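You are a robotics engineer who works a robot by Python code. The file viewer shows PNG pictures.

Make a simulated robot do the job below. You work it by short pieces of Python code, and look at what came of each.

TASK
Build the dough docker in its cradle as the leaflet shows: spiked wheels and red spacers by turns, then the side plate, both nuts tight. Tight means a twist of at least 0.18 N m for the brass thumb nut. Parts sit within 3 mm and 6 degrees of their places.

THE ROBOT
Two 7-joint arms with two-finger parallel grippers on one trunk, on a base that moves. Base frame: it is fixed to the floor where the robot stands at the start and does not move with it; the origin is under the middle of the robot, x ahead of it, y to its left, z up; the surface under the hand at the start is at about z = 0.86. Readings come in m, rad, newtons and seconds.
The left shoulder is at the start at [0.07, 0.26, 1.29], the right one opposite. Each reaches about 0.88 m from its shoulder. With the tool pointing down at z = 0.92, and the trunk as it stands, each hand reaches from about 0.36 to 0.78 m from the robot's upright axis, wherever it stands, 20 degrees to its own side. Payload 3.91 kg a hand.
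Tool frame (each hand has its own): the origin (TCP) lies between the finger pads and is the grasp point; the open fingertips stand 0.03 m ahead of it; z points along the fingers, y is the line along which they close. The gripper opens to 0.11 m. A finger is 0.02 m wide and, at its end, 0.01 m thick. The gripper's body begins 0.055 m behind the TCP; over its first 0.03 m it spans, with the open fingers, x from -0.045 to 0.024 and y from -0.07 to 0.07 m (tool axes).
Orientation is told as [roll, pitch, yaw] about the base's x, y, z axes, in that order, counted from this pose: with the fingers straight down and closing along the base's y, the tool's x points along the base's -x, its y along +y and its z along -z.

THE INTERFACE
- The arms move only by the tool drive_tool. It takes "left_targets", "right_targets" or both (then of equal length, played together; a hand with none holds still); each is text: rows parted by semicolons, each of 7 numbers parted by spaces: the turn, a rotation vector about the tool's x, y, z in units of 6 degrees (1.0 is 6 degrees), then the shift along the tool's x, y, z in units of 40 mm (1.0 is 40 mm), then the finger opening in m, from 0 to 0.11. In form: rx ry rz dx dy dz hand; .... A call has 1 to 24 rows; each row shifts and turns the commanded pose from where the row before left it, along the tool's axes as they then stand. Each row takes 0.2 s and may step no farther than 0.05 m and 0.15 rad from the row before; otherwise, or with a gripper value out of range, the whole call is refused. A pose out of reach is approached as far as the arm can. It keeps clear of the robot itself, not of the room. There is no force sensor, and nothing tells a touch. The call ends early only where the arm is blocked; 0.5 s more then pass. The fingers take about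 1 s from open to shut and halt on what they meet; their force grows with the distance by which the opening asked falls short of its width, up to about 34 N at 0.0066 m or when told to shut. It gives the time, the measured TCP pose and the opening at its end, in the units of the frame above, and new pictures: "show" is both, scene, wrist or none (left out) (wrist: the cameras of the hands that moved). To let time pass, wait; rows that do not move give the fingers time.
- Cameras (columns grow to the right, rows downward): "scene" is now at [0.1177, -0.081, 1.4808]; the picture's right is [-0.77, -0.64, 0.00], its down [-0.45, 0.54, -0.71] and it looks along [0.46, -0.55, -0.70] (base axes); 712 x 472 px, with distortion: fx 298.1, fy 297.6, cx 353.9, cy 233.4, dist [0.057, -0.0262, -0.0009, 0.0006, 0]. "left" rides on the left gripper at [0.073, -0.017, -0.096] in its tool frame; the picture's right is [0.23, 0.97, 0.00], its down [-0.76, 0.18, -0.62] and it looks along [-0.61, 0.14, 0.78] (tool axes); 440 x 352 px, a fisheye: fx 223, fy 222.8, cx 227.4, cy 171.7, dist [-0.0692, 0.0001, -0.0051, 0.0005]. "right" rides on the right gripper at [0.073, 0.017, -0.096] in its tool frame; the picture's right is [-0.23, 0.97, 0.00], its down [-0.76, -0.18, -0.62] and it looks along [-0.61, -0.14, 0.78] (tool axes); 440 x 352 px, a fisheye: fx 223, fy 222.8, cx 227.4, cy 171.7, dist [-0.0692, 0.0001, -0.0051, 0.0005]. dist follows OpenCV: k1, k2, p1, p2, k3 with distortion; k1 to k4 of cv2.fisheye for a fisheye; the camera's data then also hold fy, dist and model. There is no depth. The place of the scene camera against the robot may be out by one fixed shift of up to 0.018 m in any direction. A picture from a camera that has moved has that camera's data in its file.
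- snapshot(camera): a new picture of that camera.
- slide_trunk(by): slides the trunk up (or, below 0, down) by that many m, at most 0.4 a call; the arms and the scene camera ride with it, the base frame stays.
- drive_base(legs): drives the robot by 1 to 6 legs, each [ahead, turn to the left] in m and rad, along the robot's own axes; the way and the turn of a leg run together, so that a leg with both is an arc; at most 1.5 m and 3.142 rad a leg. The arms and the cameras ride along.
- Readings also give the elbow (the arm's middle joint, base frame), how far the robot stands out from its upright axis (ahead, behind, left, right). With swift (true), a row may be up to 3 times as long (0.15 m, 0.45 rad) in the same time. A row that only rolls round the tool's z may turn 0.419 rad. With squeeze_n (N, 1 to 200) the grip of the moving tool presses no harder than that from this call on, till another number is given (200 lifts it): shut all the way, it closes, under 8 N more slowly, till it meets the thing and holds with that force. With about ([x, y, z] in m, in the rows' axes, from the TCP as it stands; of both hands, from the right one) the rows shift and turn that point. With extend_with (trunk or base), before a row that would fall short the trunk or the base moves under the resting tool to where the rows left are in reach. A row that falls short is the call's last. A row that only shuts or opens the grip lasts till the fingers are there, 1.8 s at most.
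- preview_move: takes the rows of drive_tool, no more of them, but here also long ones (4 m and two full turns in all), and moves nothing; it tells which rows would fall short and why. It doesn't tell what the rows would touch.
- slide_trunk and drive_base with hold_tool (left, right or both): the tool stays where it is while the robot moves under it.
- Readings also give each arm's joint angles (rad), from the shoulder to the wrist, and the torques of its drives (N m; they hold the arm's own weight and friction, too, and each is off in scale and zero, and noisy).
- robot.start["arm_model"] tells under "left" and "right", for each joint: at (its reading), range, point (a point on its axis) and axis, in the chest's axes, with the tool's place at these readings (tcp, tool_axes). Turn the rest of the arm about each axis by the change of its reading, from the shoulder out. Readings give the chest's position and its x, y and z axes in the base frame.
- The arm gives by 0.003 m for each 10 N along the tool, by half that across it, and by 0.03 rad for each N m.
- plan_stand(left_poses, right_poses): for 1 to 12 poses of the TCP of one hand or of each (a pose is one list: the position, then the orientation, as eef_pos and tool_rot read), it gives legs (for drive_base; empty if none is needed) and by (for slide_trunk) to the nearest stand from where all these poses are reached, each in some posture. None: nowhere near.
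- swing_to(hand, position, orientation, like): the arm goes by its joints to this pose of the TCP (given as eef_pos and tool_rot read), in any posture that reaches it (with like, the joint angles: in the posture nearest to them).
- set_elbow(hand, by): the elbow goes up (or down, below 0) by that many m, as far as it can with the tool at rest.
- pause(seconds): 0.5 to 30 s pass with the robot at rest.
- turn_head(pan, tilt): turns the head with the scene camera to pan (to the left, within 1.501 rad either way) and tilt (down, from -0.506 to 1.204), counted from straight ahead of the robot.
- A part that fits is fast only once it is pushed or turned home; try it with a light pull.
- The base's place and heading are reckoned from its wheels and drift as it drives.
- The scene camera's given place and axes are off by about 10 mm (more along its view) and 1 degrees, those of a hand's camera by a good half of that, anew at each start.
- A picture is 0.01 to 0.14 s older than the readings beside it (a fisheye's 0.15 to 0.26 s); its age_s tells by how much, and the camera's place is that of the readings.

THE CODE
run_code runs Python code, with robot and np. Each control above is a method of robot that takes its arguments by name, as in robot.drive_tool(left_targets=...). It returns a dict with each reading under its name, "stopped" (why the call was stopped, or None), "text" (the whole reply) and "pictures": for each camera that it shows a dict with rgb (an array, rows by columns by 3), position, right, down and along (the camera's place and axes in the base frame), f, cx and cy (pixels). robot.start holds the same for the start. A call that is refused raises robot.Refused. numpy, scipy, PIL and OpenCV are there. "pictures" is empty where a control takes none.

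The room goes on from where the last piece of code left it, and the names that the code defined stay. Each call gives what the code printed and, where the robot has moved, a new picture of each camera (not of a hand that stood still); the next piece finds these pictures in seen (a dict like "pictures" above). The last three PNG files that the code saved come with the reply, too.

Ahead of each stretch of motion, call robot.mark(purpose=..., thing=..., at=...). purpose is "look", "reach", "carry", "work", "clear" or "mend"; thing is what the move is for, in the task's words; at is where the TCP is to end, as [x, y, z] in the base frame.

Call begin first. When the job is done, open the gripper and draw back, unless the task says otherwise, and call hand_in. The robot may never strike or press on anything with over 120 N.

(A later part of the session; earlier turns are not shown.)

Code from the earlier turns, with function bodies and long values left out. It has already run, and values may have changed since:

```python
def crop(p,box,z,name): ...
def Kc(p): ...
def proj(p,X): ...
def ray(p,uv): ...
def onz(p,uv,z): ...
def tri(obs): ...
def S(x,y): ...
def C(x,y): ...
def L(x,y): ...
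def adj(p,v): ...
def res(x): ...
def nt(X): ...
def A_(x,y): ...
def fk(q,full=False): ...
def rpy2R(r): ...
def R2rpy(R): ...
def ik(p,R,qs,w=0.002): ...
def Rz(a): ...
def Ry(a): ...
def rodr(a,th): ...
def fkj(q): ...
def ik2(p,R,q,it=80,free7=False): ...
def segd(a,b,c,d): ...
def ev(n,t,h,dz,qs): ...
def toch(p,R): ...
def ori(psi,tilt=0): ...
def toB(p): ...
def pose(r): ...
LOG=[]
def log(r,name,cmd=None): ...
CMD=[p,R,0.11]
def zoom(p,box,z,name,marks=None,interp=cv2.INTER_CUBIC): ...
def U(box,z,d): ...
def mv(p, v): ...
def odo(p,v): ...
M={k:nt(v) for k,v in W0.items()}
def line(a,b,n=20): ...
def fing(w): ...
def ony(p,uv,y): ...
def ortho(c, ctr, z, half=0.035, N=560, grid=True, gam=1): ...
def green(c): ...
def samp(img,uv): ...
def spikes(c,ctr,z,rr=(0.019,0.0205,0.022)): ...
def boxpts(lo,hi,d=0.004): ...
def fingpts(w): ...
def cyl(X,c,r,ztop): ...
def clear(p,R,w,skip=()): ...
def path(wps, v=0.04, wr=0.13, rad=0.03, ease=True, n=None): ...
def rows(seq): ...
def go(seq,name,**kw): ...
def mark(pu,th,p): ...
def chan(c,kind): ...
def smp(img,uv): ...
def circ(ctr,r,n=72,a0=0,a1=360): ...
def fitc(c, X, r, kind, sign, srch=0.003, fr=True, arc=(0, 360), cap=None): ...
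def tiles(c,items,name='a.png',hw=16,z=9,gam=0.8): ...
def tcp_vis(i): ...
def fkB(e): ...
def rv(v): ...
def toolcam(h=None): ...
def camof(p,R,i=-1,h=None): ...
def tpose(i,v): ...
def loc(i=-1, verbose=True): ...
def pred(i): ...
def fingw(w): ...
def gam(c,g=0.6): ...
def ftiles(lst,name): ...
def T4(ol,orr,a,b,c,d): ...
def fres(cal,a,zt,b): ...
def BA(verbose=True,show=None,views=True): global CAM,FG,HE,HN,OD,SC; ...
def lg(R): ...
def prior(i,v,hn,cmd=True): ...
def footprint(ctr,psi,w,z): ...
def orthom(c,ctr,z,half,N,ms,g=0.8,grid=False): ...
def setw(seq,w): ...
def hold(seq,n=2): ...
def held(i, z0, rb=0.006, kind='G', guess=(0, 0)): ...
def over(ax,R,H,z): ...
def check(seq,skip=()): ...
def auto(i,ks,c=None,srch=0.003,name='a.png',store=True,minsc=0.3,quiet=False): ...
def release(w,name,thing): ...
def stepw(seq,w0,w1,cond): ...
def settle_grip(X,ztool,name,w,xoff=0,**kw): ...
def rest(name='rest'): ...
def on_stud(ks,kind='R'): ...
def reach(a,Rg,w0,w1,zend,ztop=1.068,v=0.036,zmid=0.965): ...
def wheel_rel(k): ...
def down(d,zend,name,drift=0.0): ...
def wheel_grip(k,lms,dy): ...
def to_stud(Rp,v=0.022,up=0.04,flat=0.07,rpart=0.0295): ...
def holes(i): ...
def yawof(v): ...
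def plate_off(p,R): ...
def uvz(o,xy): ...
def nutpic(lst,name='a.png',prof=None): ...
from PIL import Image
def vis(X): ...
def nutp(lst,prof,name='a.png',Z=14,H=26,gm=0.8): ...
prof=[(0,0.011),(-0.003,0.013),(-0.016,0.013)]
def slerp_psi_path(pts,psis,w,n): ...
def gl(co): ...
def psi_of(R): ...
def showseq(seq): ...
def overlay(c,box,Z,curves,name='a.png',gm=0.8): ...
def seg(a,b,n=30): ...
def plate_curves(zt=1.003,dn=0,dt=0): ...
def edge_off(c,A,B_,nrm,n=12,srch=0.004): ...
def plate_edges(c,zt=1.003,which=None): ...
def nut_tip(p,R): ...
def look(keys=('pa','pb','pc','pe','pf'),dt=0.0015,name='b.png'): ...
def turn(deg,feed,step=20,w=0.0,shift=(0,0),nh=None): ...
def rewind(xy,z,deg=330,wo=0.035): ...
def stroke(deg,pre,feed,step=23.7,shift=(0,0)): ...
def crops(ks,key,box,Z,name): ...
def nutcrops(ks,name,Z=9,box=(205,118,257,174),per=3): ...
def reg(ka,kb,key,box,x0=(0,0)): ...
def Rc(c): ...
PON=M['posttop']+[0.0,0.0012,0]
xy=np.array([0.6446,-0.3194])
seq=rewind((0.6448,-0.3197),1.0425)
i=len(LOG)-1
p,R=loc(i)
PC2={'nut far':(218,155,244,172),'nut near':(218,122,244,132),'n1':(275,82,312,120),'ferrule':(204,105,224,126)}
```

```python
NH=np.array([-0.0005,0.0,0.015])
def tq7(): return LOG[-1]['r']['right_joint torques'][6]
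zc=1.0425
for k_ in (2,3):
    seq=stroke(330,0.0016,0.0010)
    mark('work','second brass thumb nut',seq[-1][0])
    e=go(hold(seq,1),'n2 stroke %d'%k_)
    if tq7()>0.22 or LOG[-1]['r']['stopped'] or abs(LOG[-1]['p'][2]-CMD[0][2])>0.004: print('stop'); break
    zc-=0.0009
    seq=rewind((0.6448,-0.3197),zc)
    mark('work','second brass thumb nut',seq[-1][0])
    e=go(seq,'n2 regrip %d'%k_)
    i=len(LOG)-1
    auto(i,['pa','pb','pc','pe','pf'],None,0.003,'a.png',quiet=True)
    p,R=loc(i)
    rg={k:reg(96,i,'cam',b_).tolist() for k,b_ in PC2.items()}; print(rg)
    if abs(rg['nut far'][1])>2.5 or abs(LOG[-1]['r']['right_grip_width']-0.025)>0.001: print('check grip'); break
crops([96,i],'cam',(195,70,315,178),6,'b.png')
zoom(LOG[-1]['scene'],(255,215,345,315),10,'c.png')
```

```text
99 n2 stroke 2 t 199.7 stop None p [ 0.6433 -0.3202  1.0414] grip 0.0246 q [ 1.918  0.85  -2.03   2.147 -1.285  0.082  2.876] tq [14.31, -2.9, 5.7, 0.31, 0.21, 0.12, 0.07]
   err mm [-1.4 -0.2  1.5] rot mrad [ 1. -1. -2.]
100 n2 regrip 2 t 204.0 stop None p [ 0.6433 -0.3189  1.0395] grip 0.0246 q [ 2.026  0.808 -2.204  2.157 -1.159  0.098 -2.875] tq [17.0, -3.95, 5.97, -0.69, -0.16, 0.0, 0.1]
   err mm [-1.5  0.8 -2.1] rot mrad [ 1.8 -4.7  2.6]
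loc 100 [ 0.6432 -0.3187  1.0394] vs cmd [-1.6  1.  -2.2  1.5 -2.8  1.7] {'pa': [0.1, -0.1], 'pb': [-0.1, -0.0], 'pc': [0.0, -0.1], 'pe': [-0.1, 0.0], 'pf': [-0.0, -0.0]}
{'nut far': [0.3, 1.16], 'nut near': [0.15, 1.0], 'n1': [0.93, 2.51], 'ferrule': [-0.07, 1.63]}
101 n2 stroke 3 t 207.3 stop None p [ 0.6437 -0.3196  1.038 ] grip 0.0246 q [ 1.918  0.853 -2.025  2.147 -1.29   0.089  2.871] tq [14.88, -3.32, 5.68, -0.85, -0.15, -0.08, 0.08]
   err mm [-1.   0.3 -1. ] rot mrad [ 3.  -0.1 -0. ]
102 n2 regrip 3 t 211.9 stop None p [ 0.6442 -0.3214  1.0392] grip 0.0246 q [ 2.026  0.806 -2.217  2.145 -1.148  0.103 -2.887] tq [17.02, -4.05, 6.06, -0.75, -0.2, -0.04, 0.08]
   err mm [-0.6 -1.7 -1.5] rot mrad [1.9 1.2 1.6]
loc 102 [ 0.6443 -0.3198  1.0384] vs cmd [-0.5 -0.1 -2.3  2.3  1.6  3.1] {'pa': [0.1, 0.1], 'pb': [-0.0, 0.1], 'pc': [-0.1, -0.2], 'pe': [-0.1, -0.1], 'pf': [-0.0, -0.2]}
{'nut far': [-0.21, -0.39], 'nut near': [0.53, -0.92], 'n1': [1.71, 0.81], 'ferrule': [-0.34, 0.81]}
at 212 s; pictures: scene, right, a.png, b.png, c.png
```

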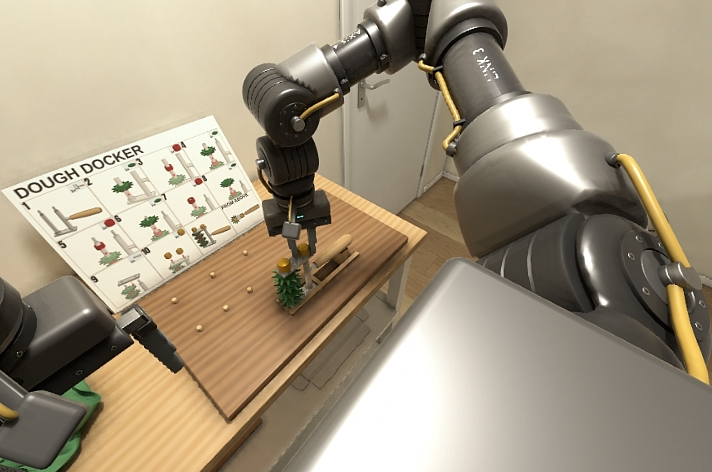

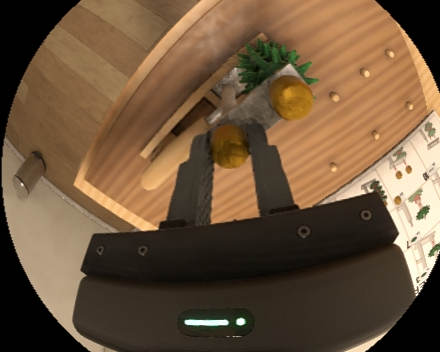

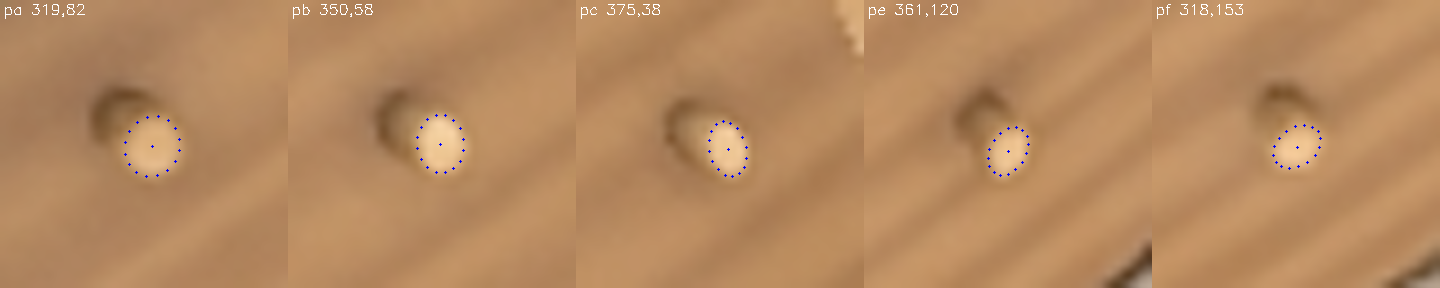

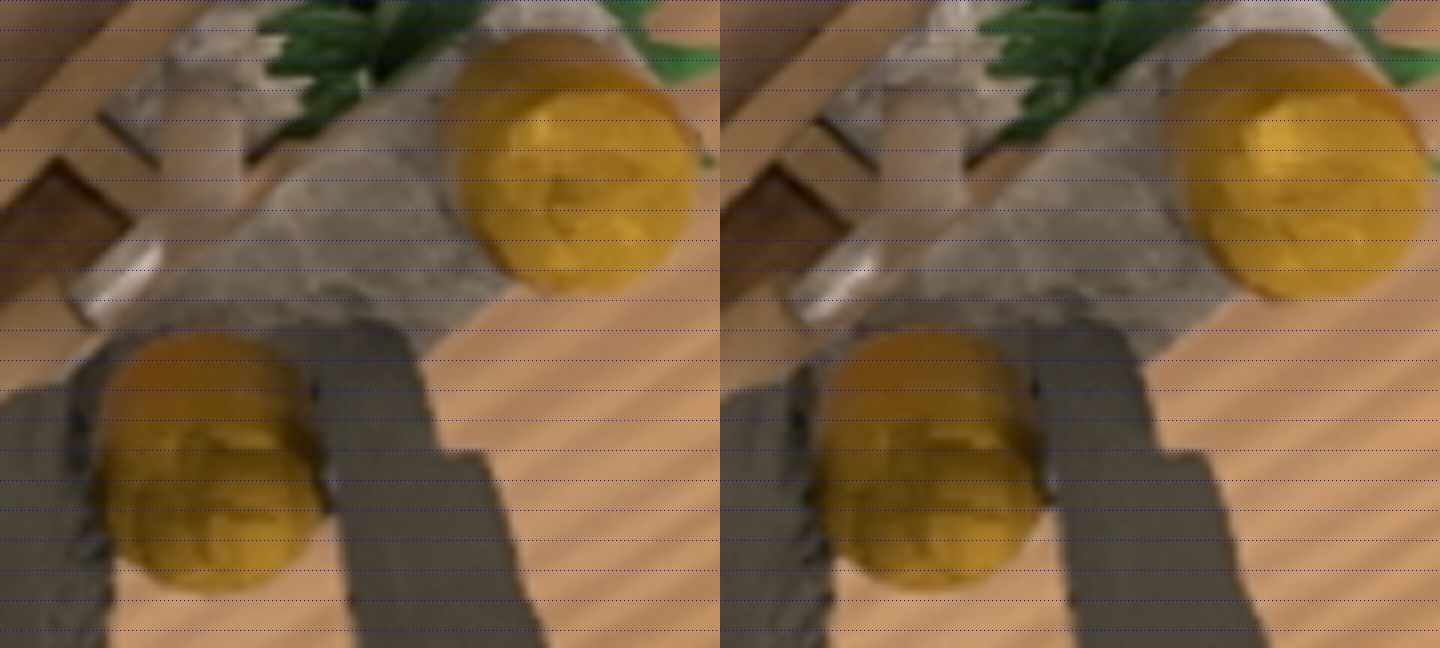

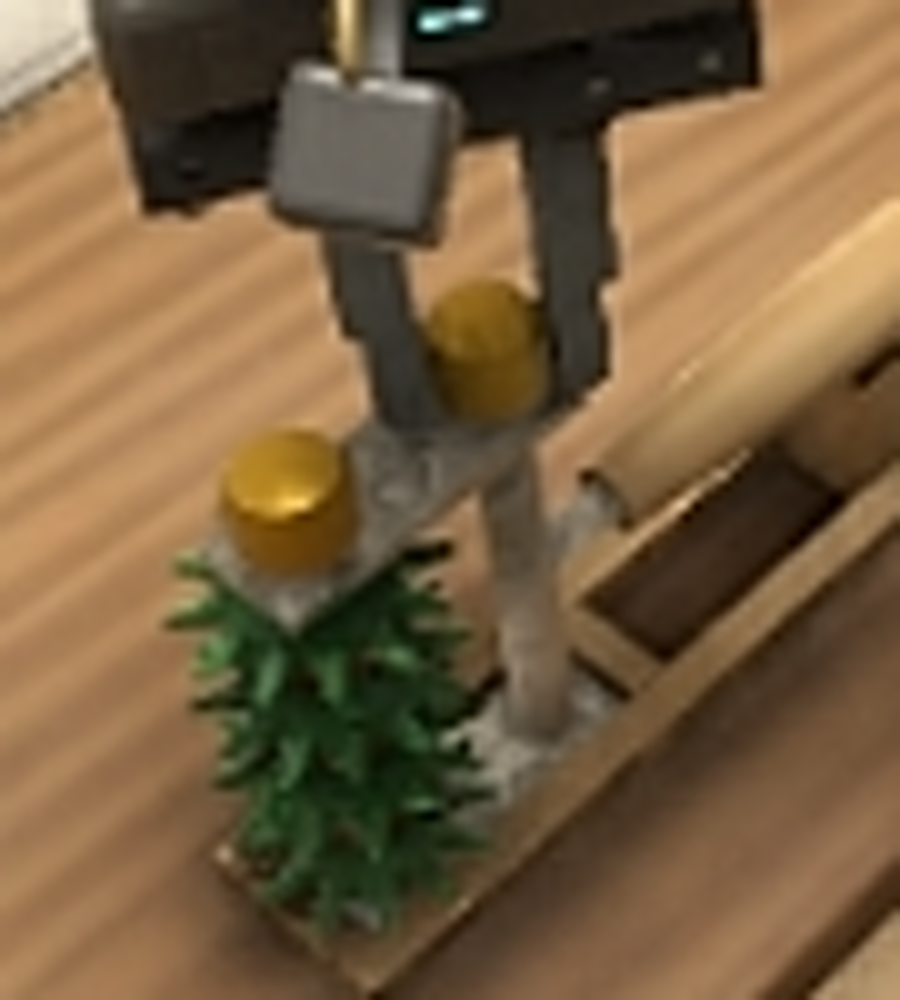

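```python
NH=np.array([-0.0002,0.0,0.0143])
for dg,pre,fd in ((212,0.0016,0.0006),(118,0.0,0.0003)):
    seq=stroke(dg,pre,fd)
    mark('work','second brass thumb nut',seq[-1][0])
    e=go(hold(seq,1),'n2 stroke 4')
    if tq7()>0.22 or LOG[-1]['r']['stopped']: print('stop'); break
zoom(LOG[-1]['scene'],(255,215,345,315),10,'c.png')
```

```text
103 n2 stroke 4 t 214.2 stop None p [ 0.644  -0.3196  1.0383] grip 0.0246 q [ 1.962  0.831 -2.101  2.142 -1.237  0.098  0.813] tq [15.14, -3.22, 5.29, -1.3, -0.32, -0.33, 0.09]
   err mm [-1.   0.4 -0.2] rot mrad [-3.1  4.1  0.5]
104 n2 stroke 4 t 215.7 stop None p [ 0.6444 -0.3199  1.0378] grip 0.0246 q [ 1.906  0.85  -2.026  2.14  -1.286  0.079  2.876] tq [14.39, -2.8, 5.61, 0.44, 0.4, 0.22, 0.12]
   err mm [-0.4 -0.1 -0.4] rot mrad [-0. -1. -8.]
at 216 s; pictures: scene, right, c.png
```

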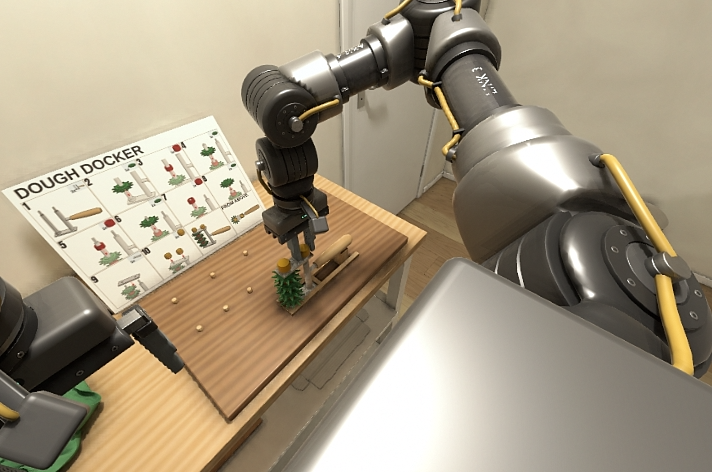

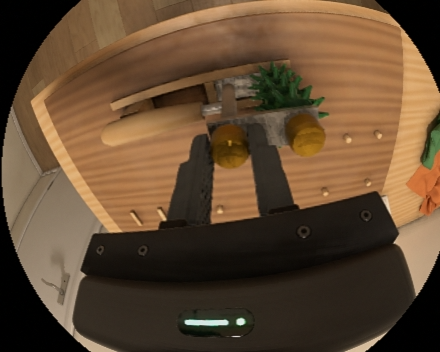

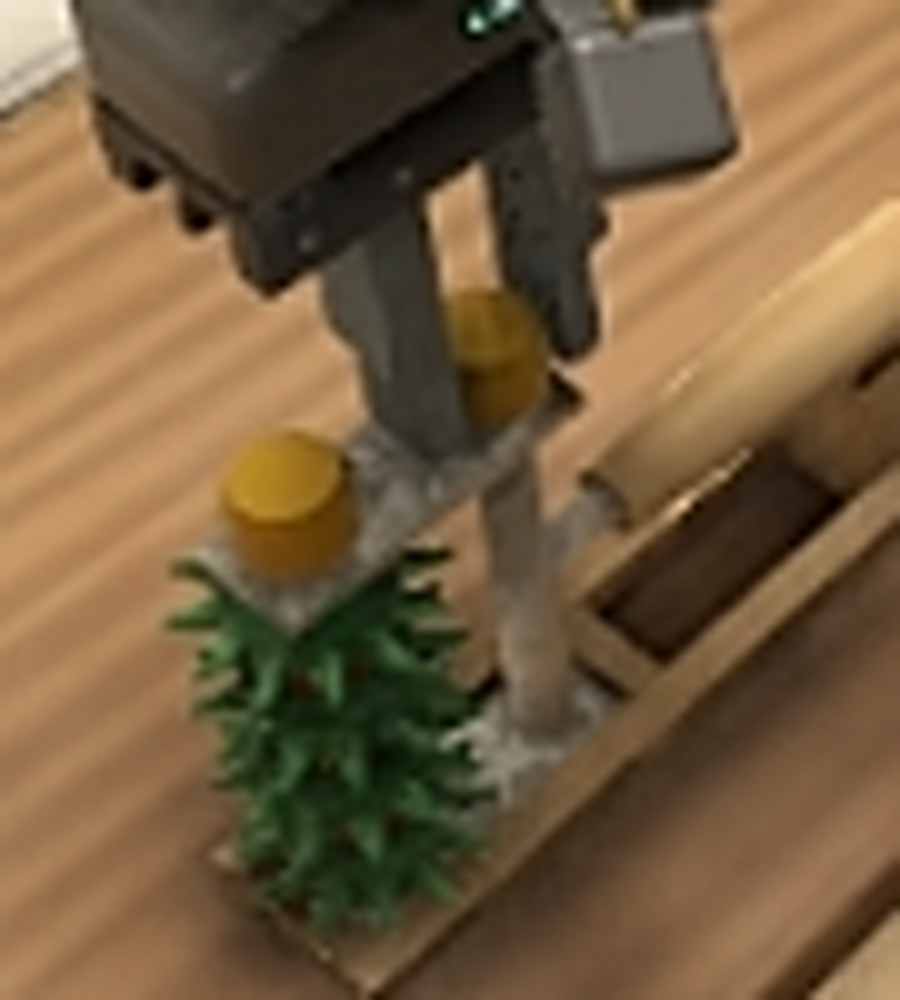

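```python
seq=rewind((0.6449,-0.3198),1.0400,deg=240)
mark('work','second brass thumb nut',seq[-1][0])
e=go(seq,'n2 regrip 4')
ir=len(LOG)-1
for dg,pre,fd in ((94,0.0016,0.0003),(47,0.0,0.0001),(47,0.0,0.0001)):
    seq=stroke(dg,pre,fd)
    mark('work','second brass thumb nut',seq[-1][0])
    e=go(hold(seq,1),'n2 stroke 5')
    if tq7()>0.22 or LOG[-1]['r']['stopped']: print('stop'); break
zoom(LOG[-1]['scene'],(255,215,345,315),10,'c.png')
nutcrops(list(range(ir,len(LOG))),'a.png',per=2)
```

```text
105 n2 regrip 4 t 219.7 stop None p [ 0.6439 -0.3201  1.038 ] grip 0.0246 q [ 1.993  0.819 -2.159  2.145 -1.194  0.098 -1.316] tq [17.09, -4.03, 6.35, -0.82, -0.06, -0.08, 0.08]
   err mm [-1.  -0.3 -2. ] rot mrad [-2.9  3.   4.4]
106 n2 stroke 5 t 221.0 stop None p [ 0.6436 -0.3193  1.0375] grip 0.0246 q [ 1.951  0.84  -2.094  2.145 -1.237  0.087  0.326] tq [15.21, -2.75, 5.17, -0.17, -0.22, 0.04, 0.08]
   err mm [-1.3  0.8 -0.6] rot mrad [ 4.4 -0.7 -7.2]
107 n2 stroke 5 t 221.9 stop None p [ 0.6433 -0.3191  1.0374] grip 0.0246 q [ 1.939  0.843 -2.072  2.152 -1.257  0.08   1.141] tq [15.05, -2.42, 5.1, 0.24, -0.23, 0.34, 0.39]
   err mm [-1.5  1.1 -0.6] rot mrad [-3.5 -4.5  7.1]
stop
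at 222 s; pictures: scene, right, c.png, a.png
```

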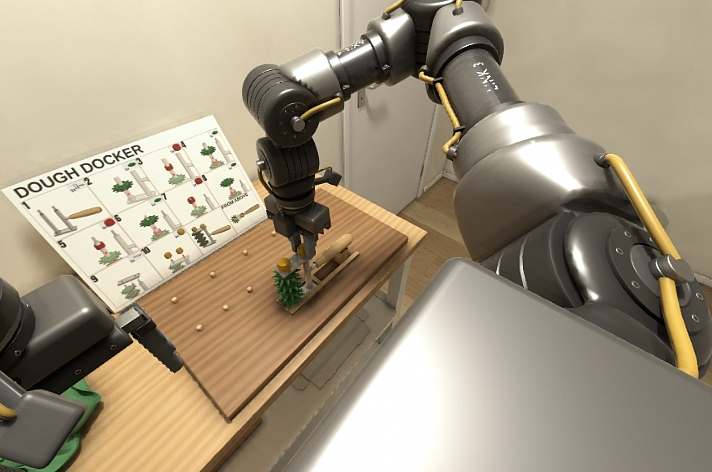

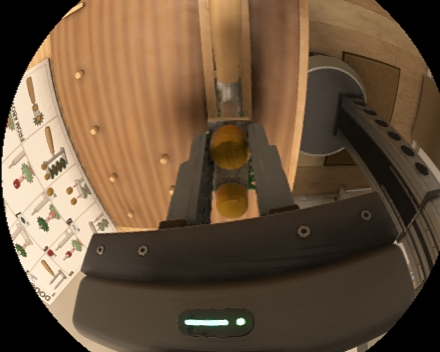

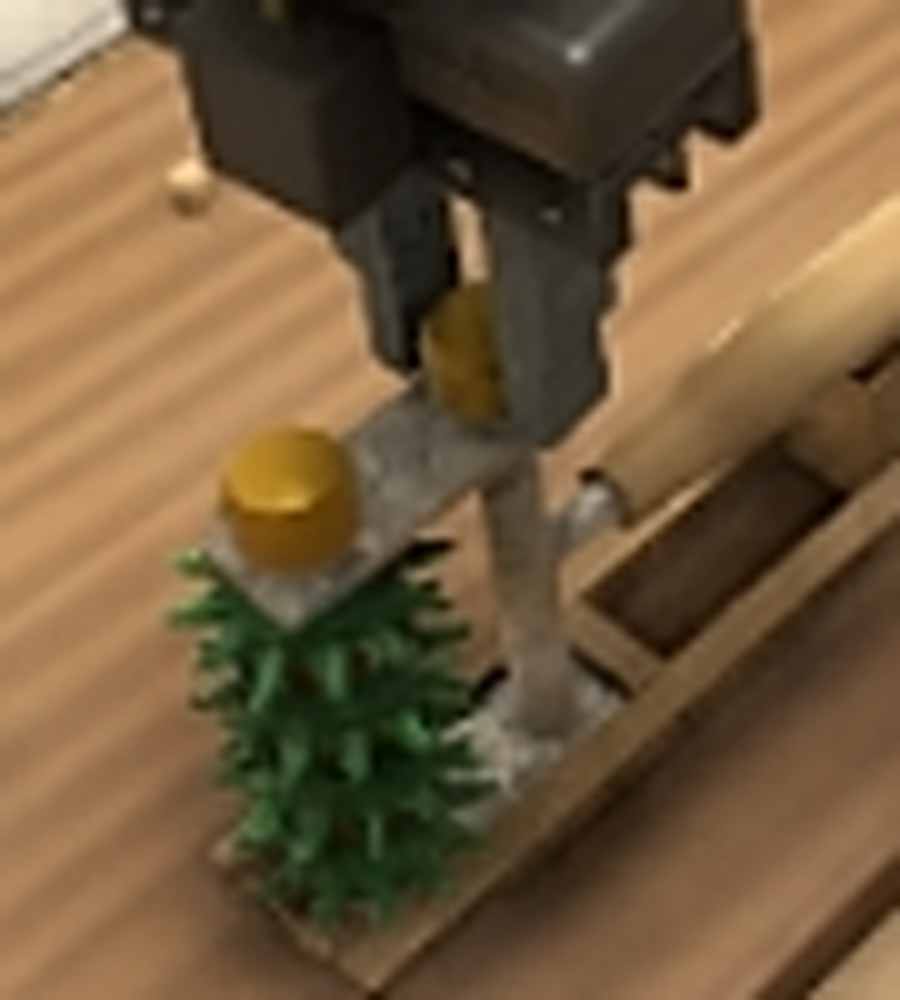

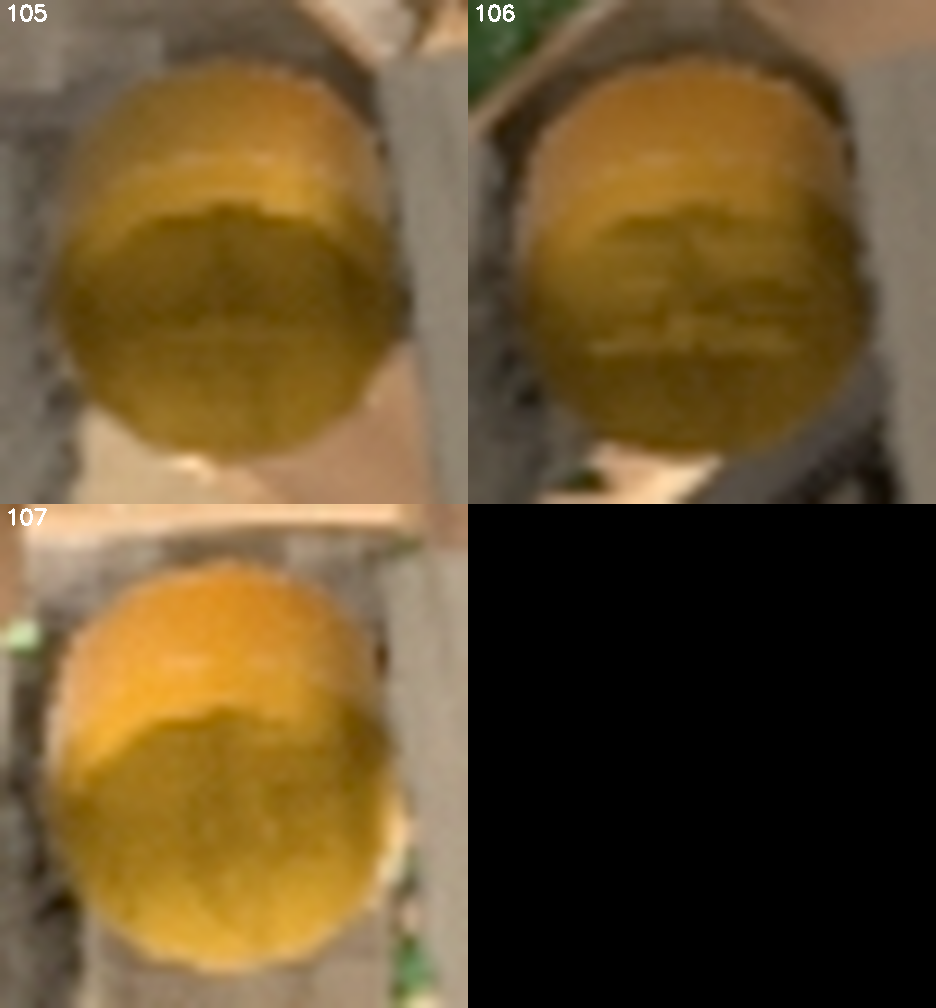

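```python
seq=stroke(18,0.0,0.0,step=9)
mark('work','second brass thumb nut',seq[-1][0])
e=go(hold(seq,2),'n2 tighten')
zoom(LOG[-1]['scene'],(255,215,345,315),10,'c.png')
nutcrops([107,len(LOG)-1],'a.png',per=2)
```

```text
108 n2 tighten t 222.8 stop None p [ 0.6436 -0.3198  1.0371] grip 0.0249 q [ 1.936  0.841 -2.075  2.147 -1.251  0.079  1.456] tq [14.32, -3.18, 4.78, -0.14, -0.31, 0.24, 0.38]
   err mm [-1.2  0.4 -0.9] rot mrad [-1.   0.2  5.3]
at 223 s; pictures: scene, right, c.png, a.png
```

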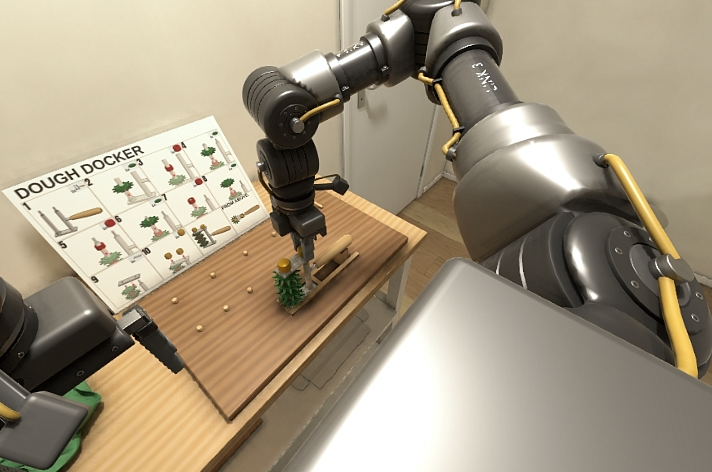

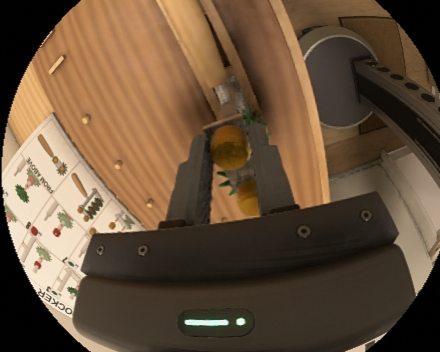

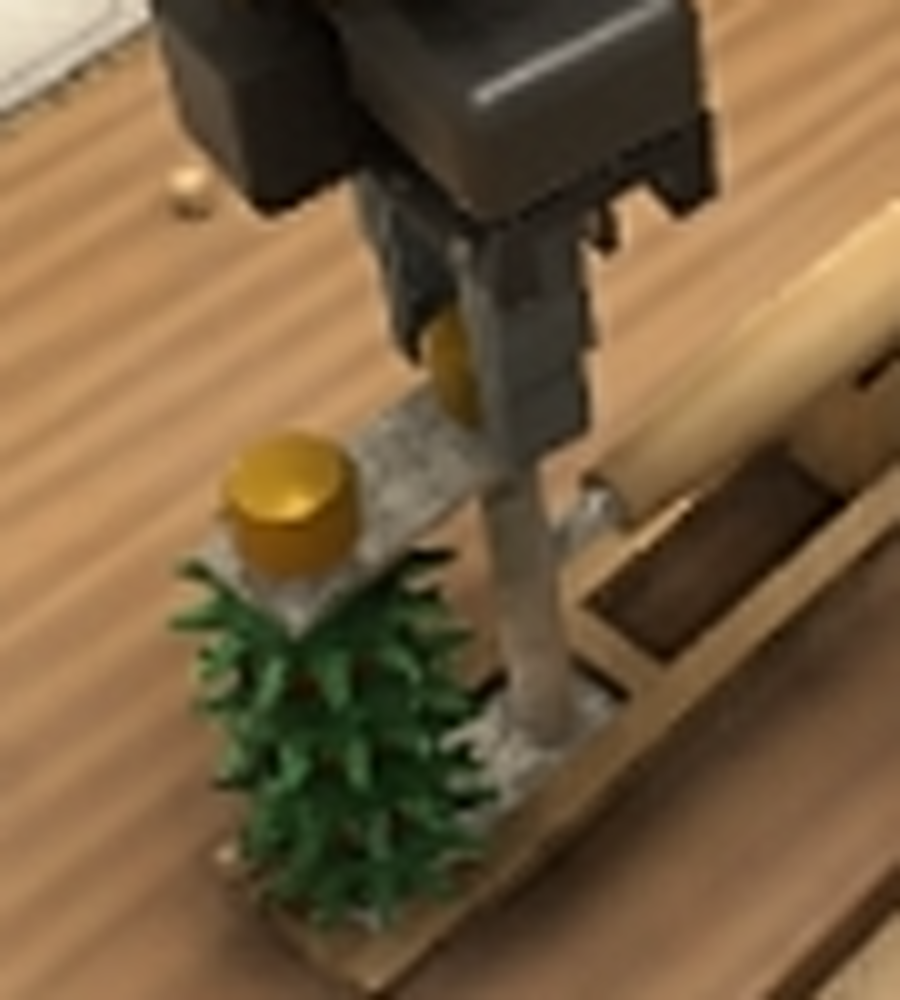

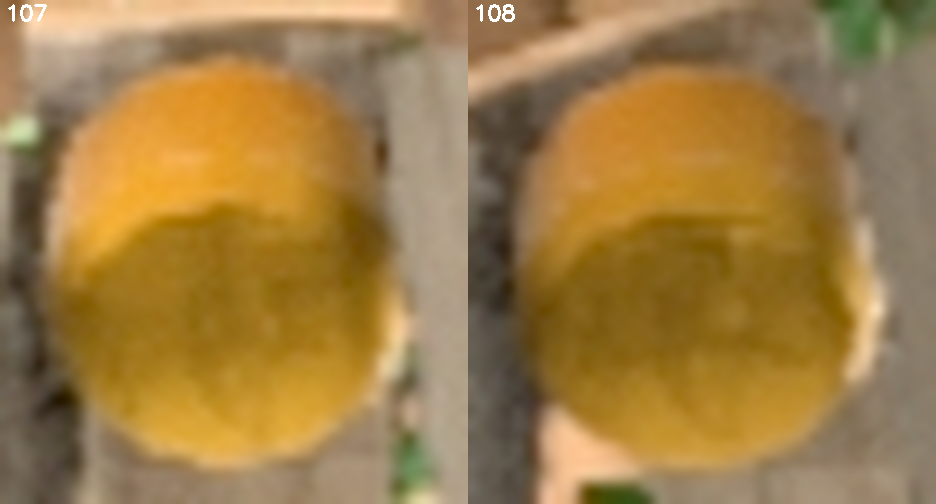

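```python
pc0=CMD[0].copy(); Rk=CMD[1].copy()
pe_=np.array([0.600,-0.385,1.175])
wps=[(pc0+[0,0,0.06],Rk,0.04),(pe_,ori(60),0.04)]
sq=path(wps,v=0.036,wr=0.13,rad=0.03)
sq=[(s_[0],s_[1],0.04 if s_[0][2]<1.085 else 0.09) for s_ in sq]
seq=[(pc0+[0,0,0.001],Rk,0.0),(pc0+[0,0,0.001],Rk,0.04)]+hold(sq,3)
showseq(seq)
mark('clear','second brass thumb nut',pe_)
e=go(seq,'draw back')
i=len(LOG)-1
zoom(LOG[-1]['scene'],(255,215,375,325),10,'c.png')
Image.fromarray(LOG[i]['cam']['rgb']).resize((1320,1056),Image.BICUBIC).save('b.png')
```

```text
[ 0.6448 -0.3202  1.039 ] 79.0 0.0 [ 1.95  0.84 -2.08  2.14 -1.25  0.09  1.46]
[ 0.6448 -0.3202  1.039 ] 79.0 0.04 [ 1.95  0.84 -2.08  2.14 -1.25  0.09  1.46]
[ 0.6448 -0.3202  1.0544] 79.0 0.04 [ 2.    0.84 -2.09  2.15 -1.26  0.13  1.46]
[ 0.6439 -0.3215  1.0836] 79.0 0.04 [ 2.09  0.83 -2.1   2.16 -1.27  0.21  1.47]
[ 0.6376 -0.3306  1.1088] 76.2 0.09 [ 2.17  0.86 -2.13  2.18 -1.29  0.27  1.5 ]
[ 0.6261 -0.3472  1.1301] 71.1 0.09 [ 2.26  0.9  -2.15  2.2  -1.32  0.32  1.56]
[ 0.6139 -0.3648  1.151 ] 65.9 0.09 [ 2.36  0.95 -2.19  2.22 -1.35  0.38  1.61]
[ 0.6042 -0.3789  1.1677] 61.8 0.09 [ 2.44  0.98 -2.22  2.23 -1.39  0.42  1.64]
[ 0.6   -0.385  1.175] 60.0 0.09 [ 2.48  0.99 -2.23  2.23 -1.4   0.44  1.65]
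[ 0.6   -0.385  1.175] 60.0 0.09 [ 2.48  0.99 -2.23  2.23 -1.4   0.44  1.65]
[ 0.6   -0.385  1.175] 60.0 0.09 [ 2.48  0.99 -2.23  2.23 -1.4   0.44  1.65]
[ 0.6   -0.385  1.175] 60.0 0.09 [ 2.48  0.99 -2.23  2.23 -1.4   0.44  1.65]
109 draw back t 225.6 stop None p [ 0.5986 -0.3852  1.1712] grip 0.0902 q [ 2.485  0.997 -2.246  2.244 -1.389  0.431  1.66 ] tq [11.77, -10.18, 6.0, -2.77, -0.06, -0.01, 0.05]
   err mm [-1.4 -0.2 -3.8] rot mrad [ 1.6 -3.2  1.9]
at 226 s; pictures: scene, right, c.png, b.png
```

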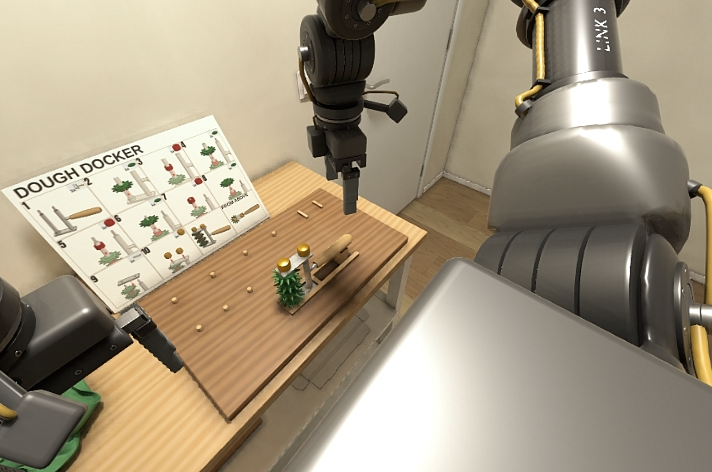

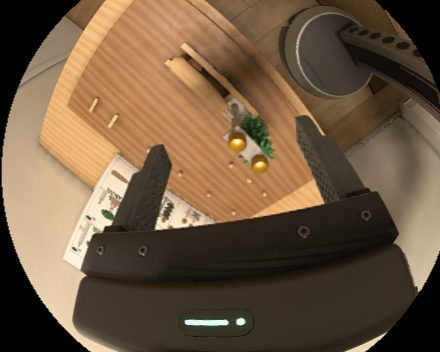

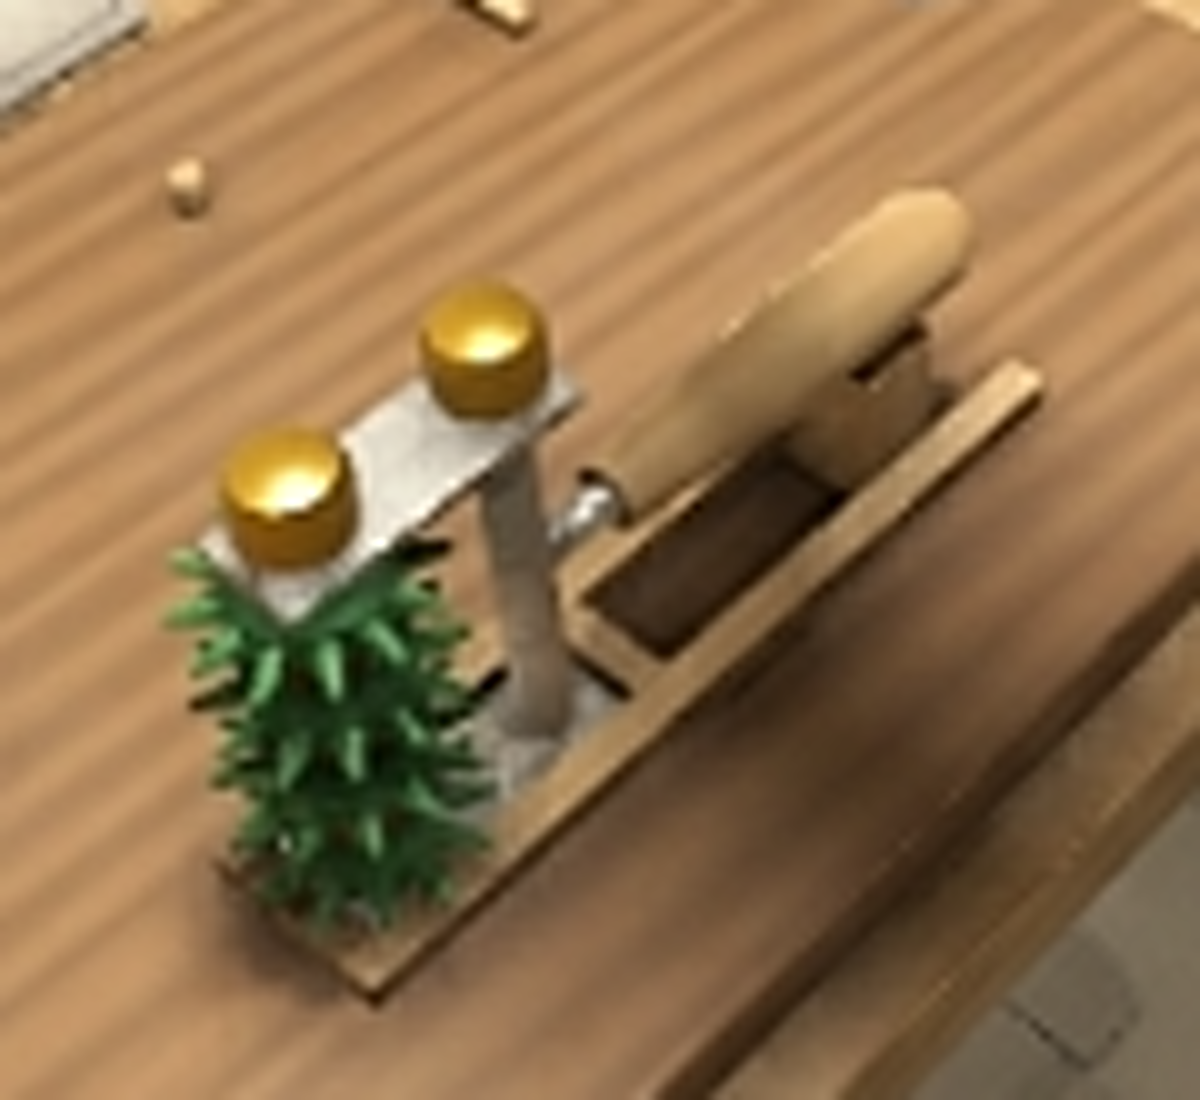

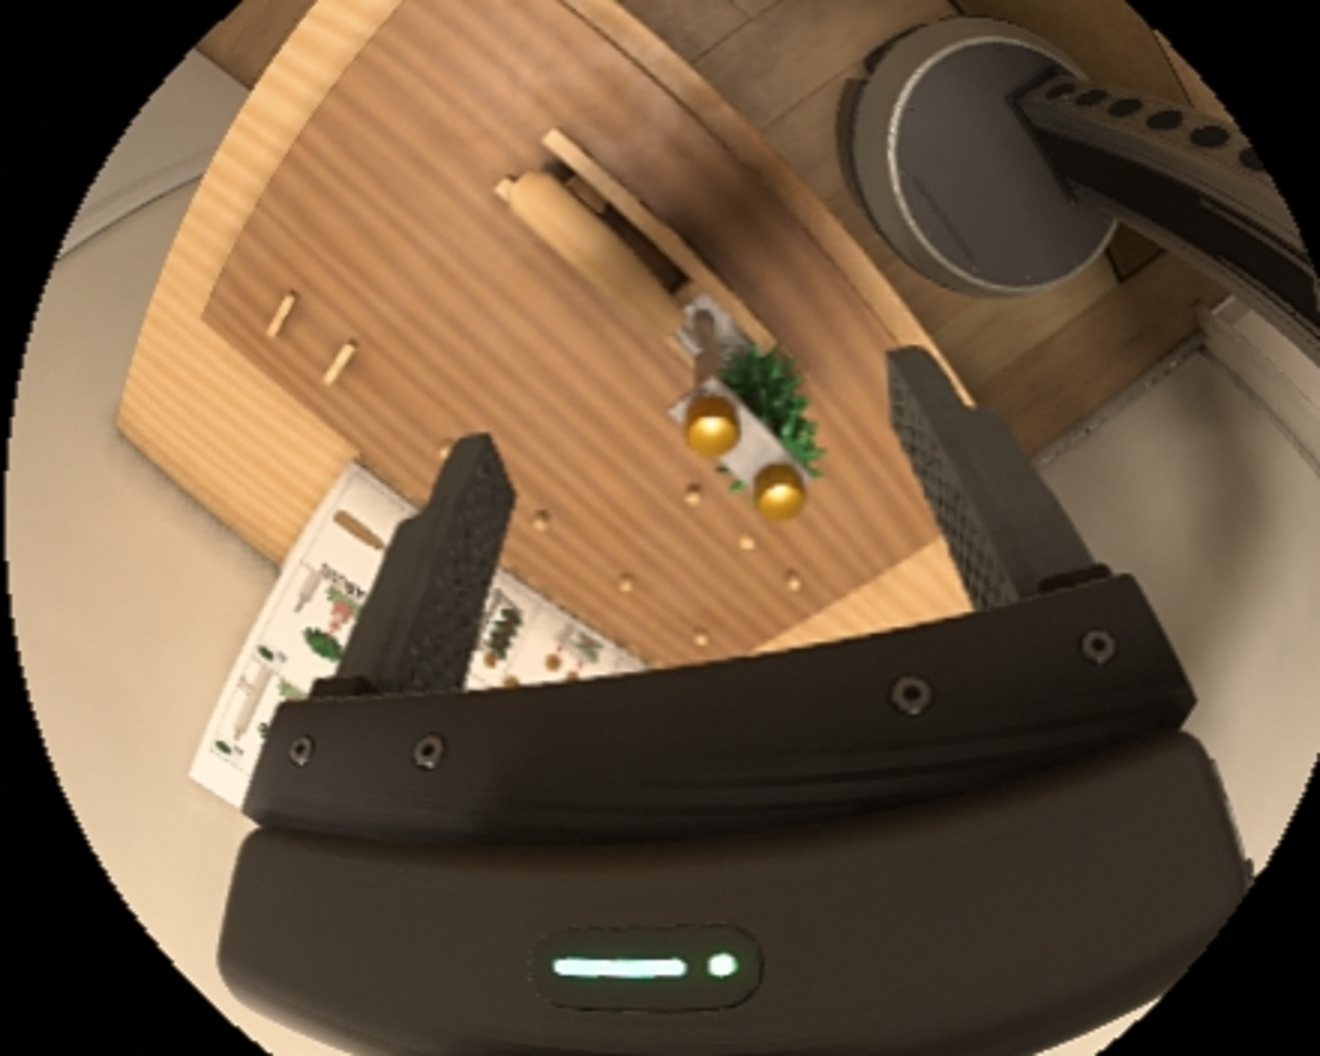

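```python
auto(i,['pa','pb','pc','pd','pe','pf'],None,0.004,'a.png',quiet=True)
p,R=loc(i)
cv_=plate_curves(dt=0.001)[:4]
for s_ in (M['axtop'],M['posttop']):
    for dz,r_ in prof: cv_.append((circ(np.array([s_[0],s_[1]+0.0005,1.0232+dz]),r_,24),(255,0,0)))
overlay(CAM[i],(205,90,290,185),12,cv_,'a.png')
PB2={'cradle':(330,262,360,285),'handle':(325,232,355,256),'post foot':(300,280,318,296),'pegs':(218,280,256,312),'leaflet':(150,160,240,230)}
print(60,{k:reg(66,i,'scene',b_).tolist() for k,b_ in PB2.items() if k in('cradle','handle','post foot')})
print(92,{k:reg(92,i,'scene',b_).tolist() for k,b_ in PB2.items() if k in('cradle','post foot','pegs')})
zoom(LOG[i]['scene'],(0,110,280,320),5,'b.png')
```

```text
loc 109 [ 0.5989 -0.3849  1.1712] vs cmd [-1.1  0.1 -3.8  0.9 -3.4 -0.8] {'pa': [0.1, 0.2], 'pb': [-0.2, 0.0], 'pc': [-0.2, -0.2], 'pd': [-0.2, -0.0], 'pe': [0.1, 0.1], 'pf': [0.1, -0.1]}
60 {'cradle': [0.79, -0.3], 'handle': [0.22, 1.02], 'post foot': [0.14, 0.71]}
92 {'cradle': [0.06, 0.39], 'post foot': [0.15, 0.64], 'pegs': [0.29, 0.57]}
at 226 s; pictures: a.png, b.png
```

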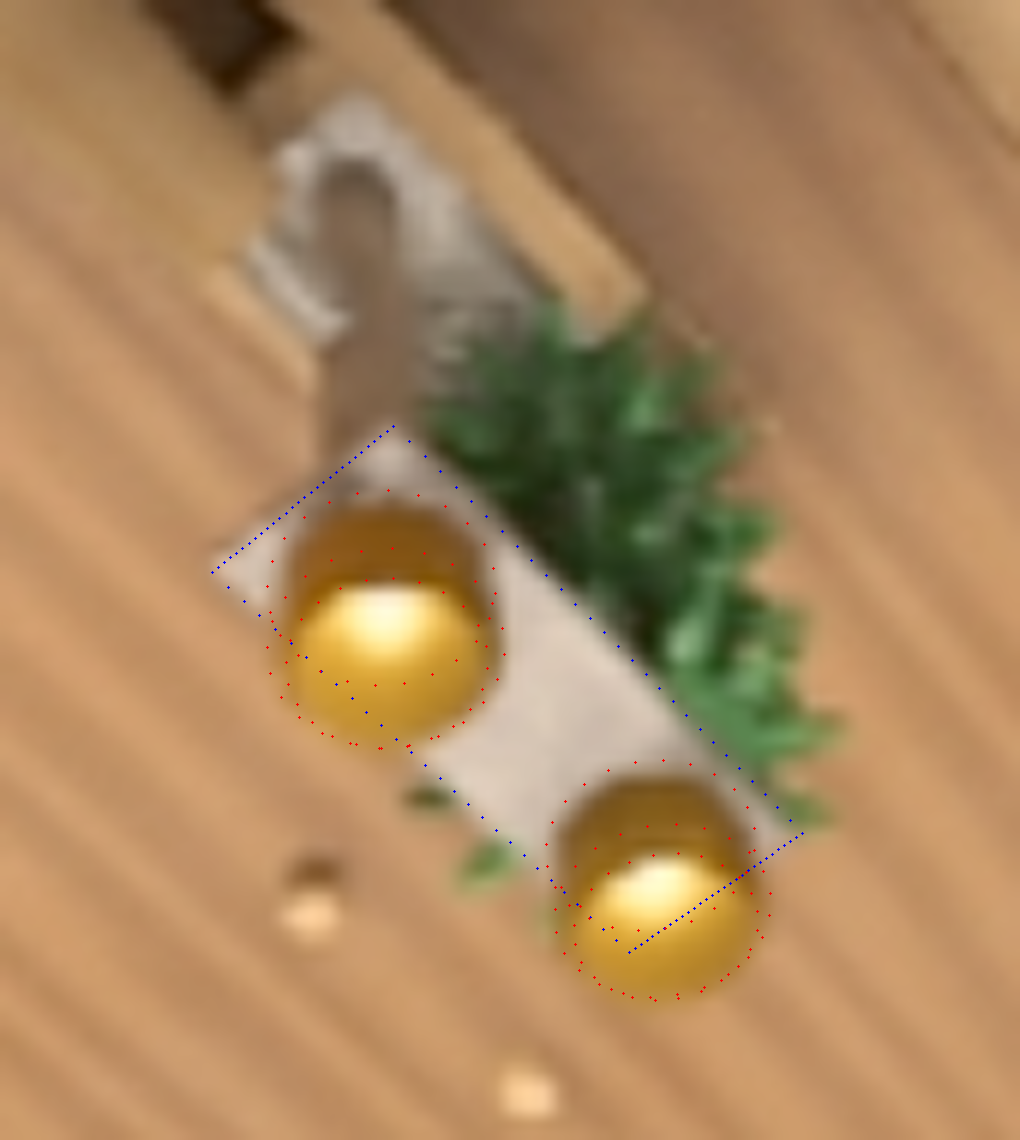

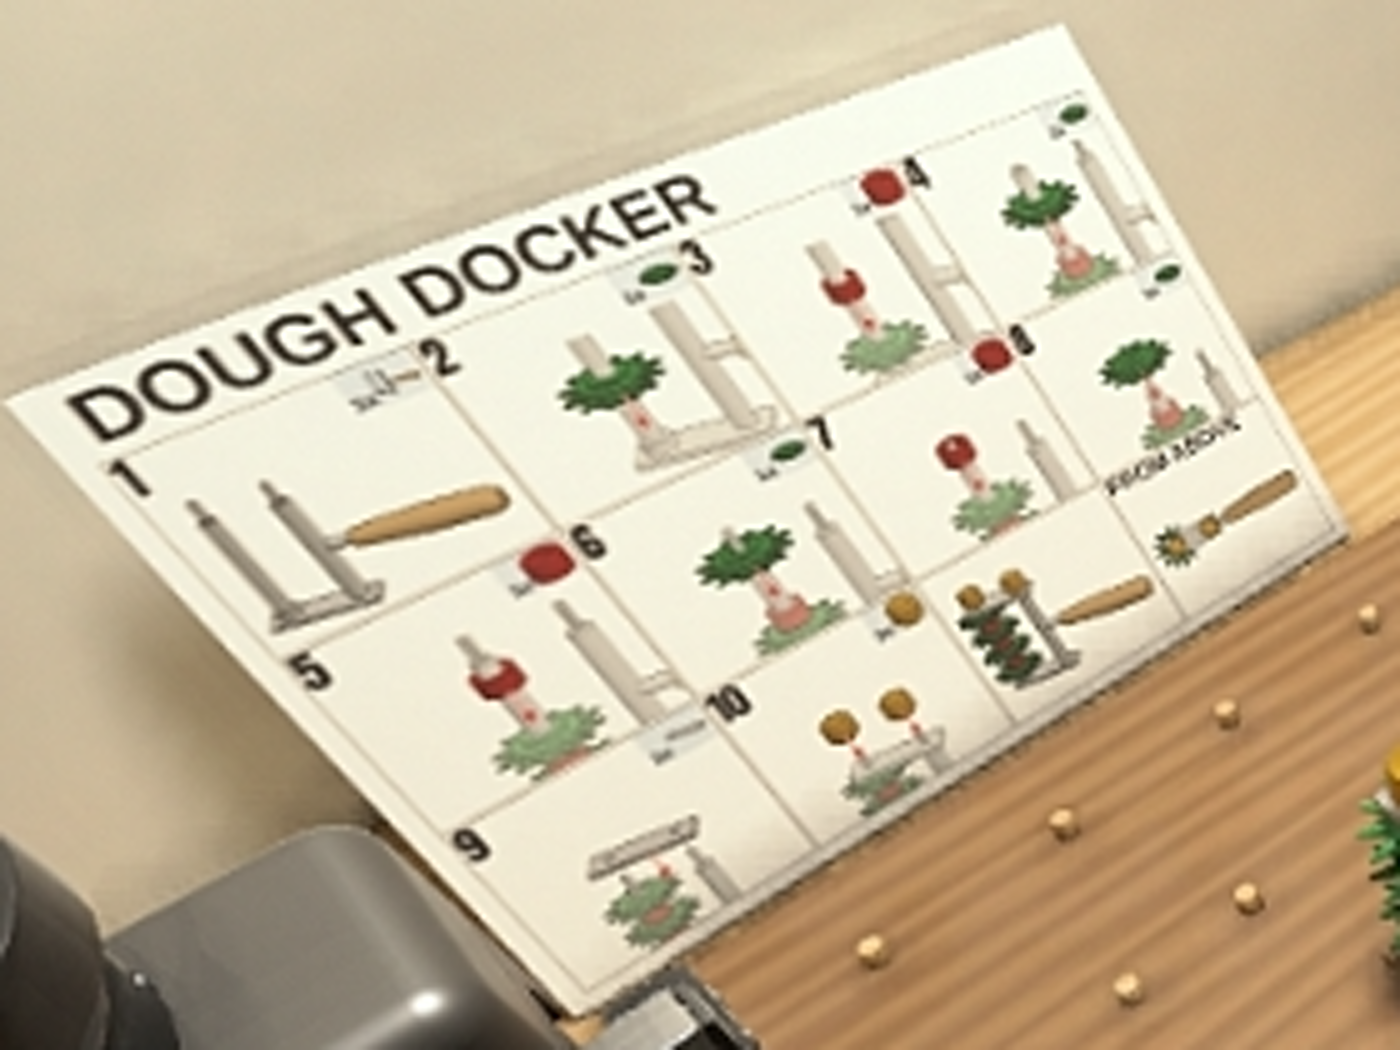

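Request:
hand_in()

```text
Handed in.
```

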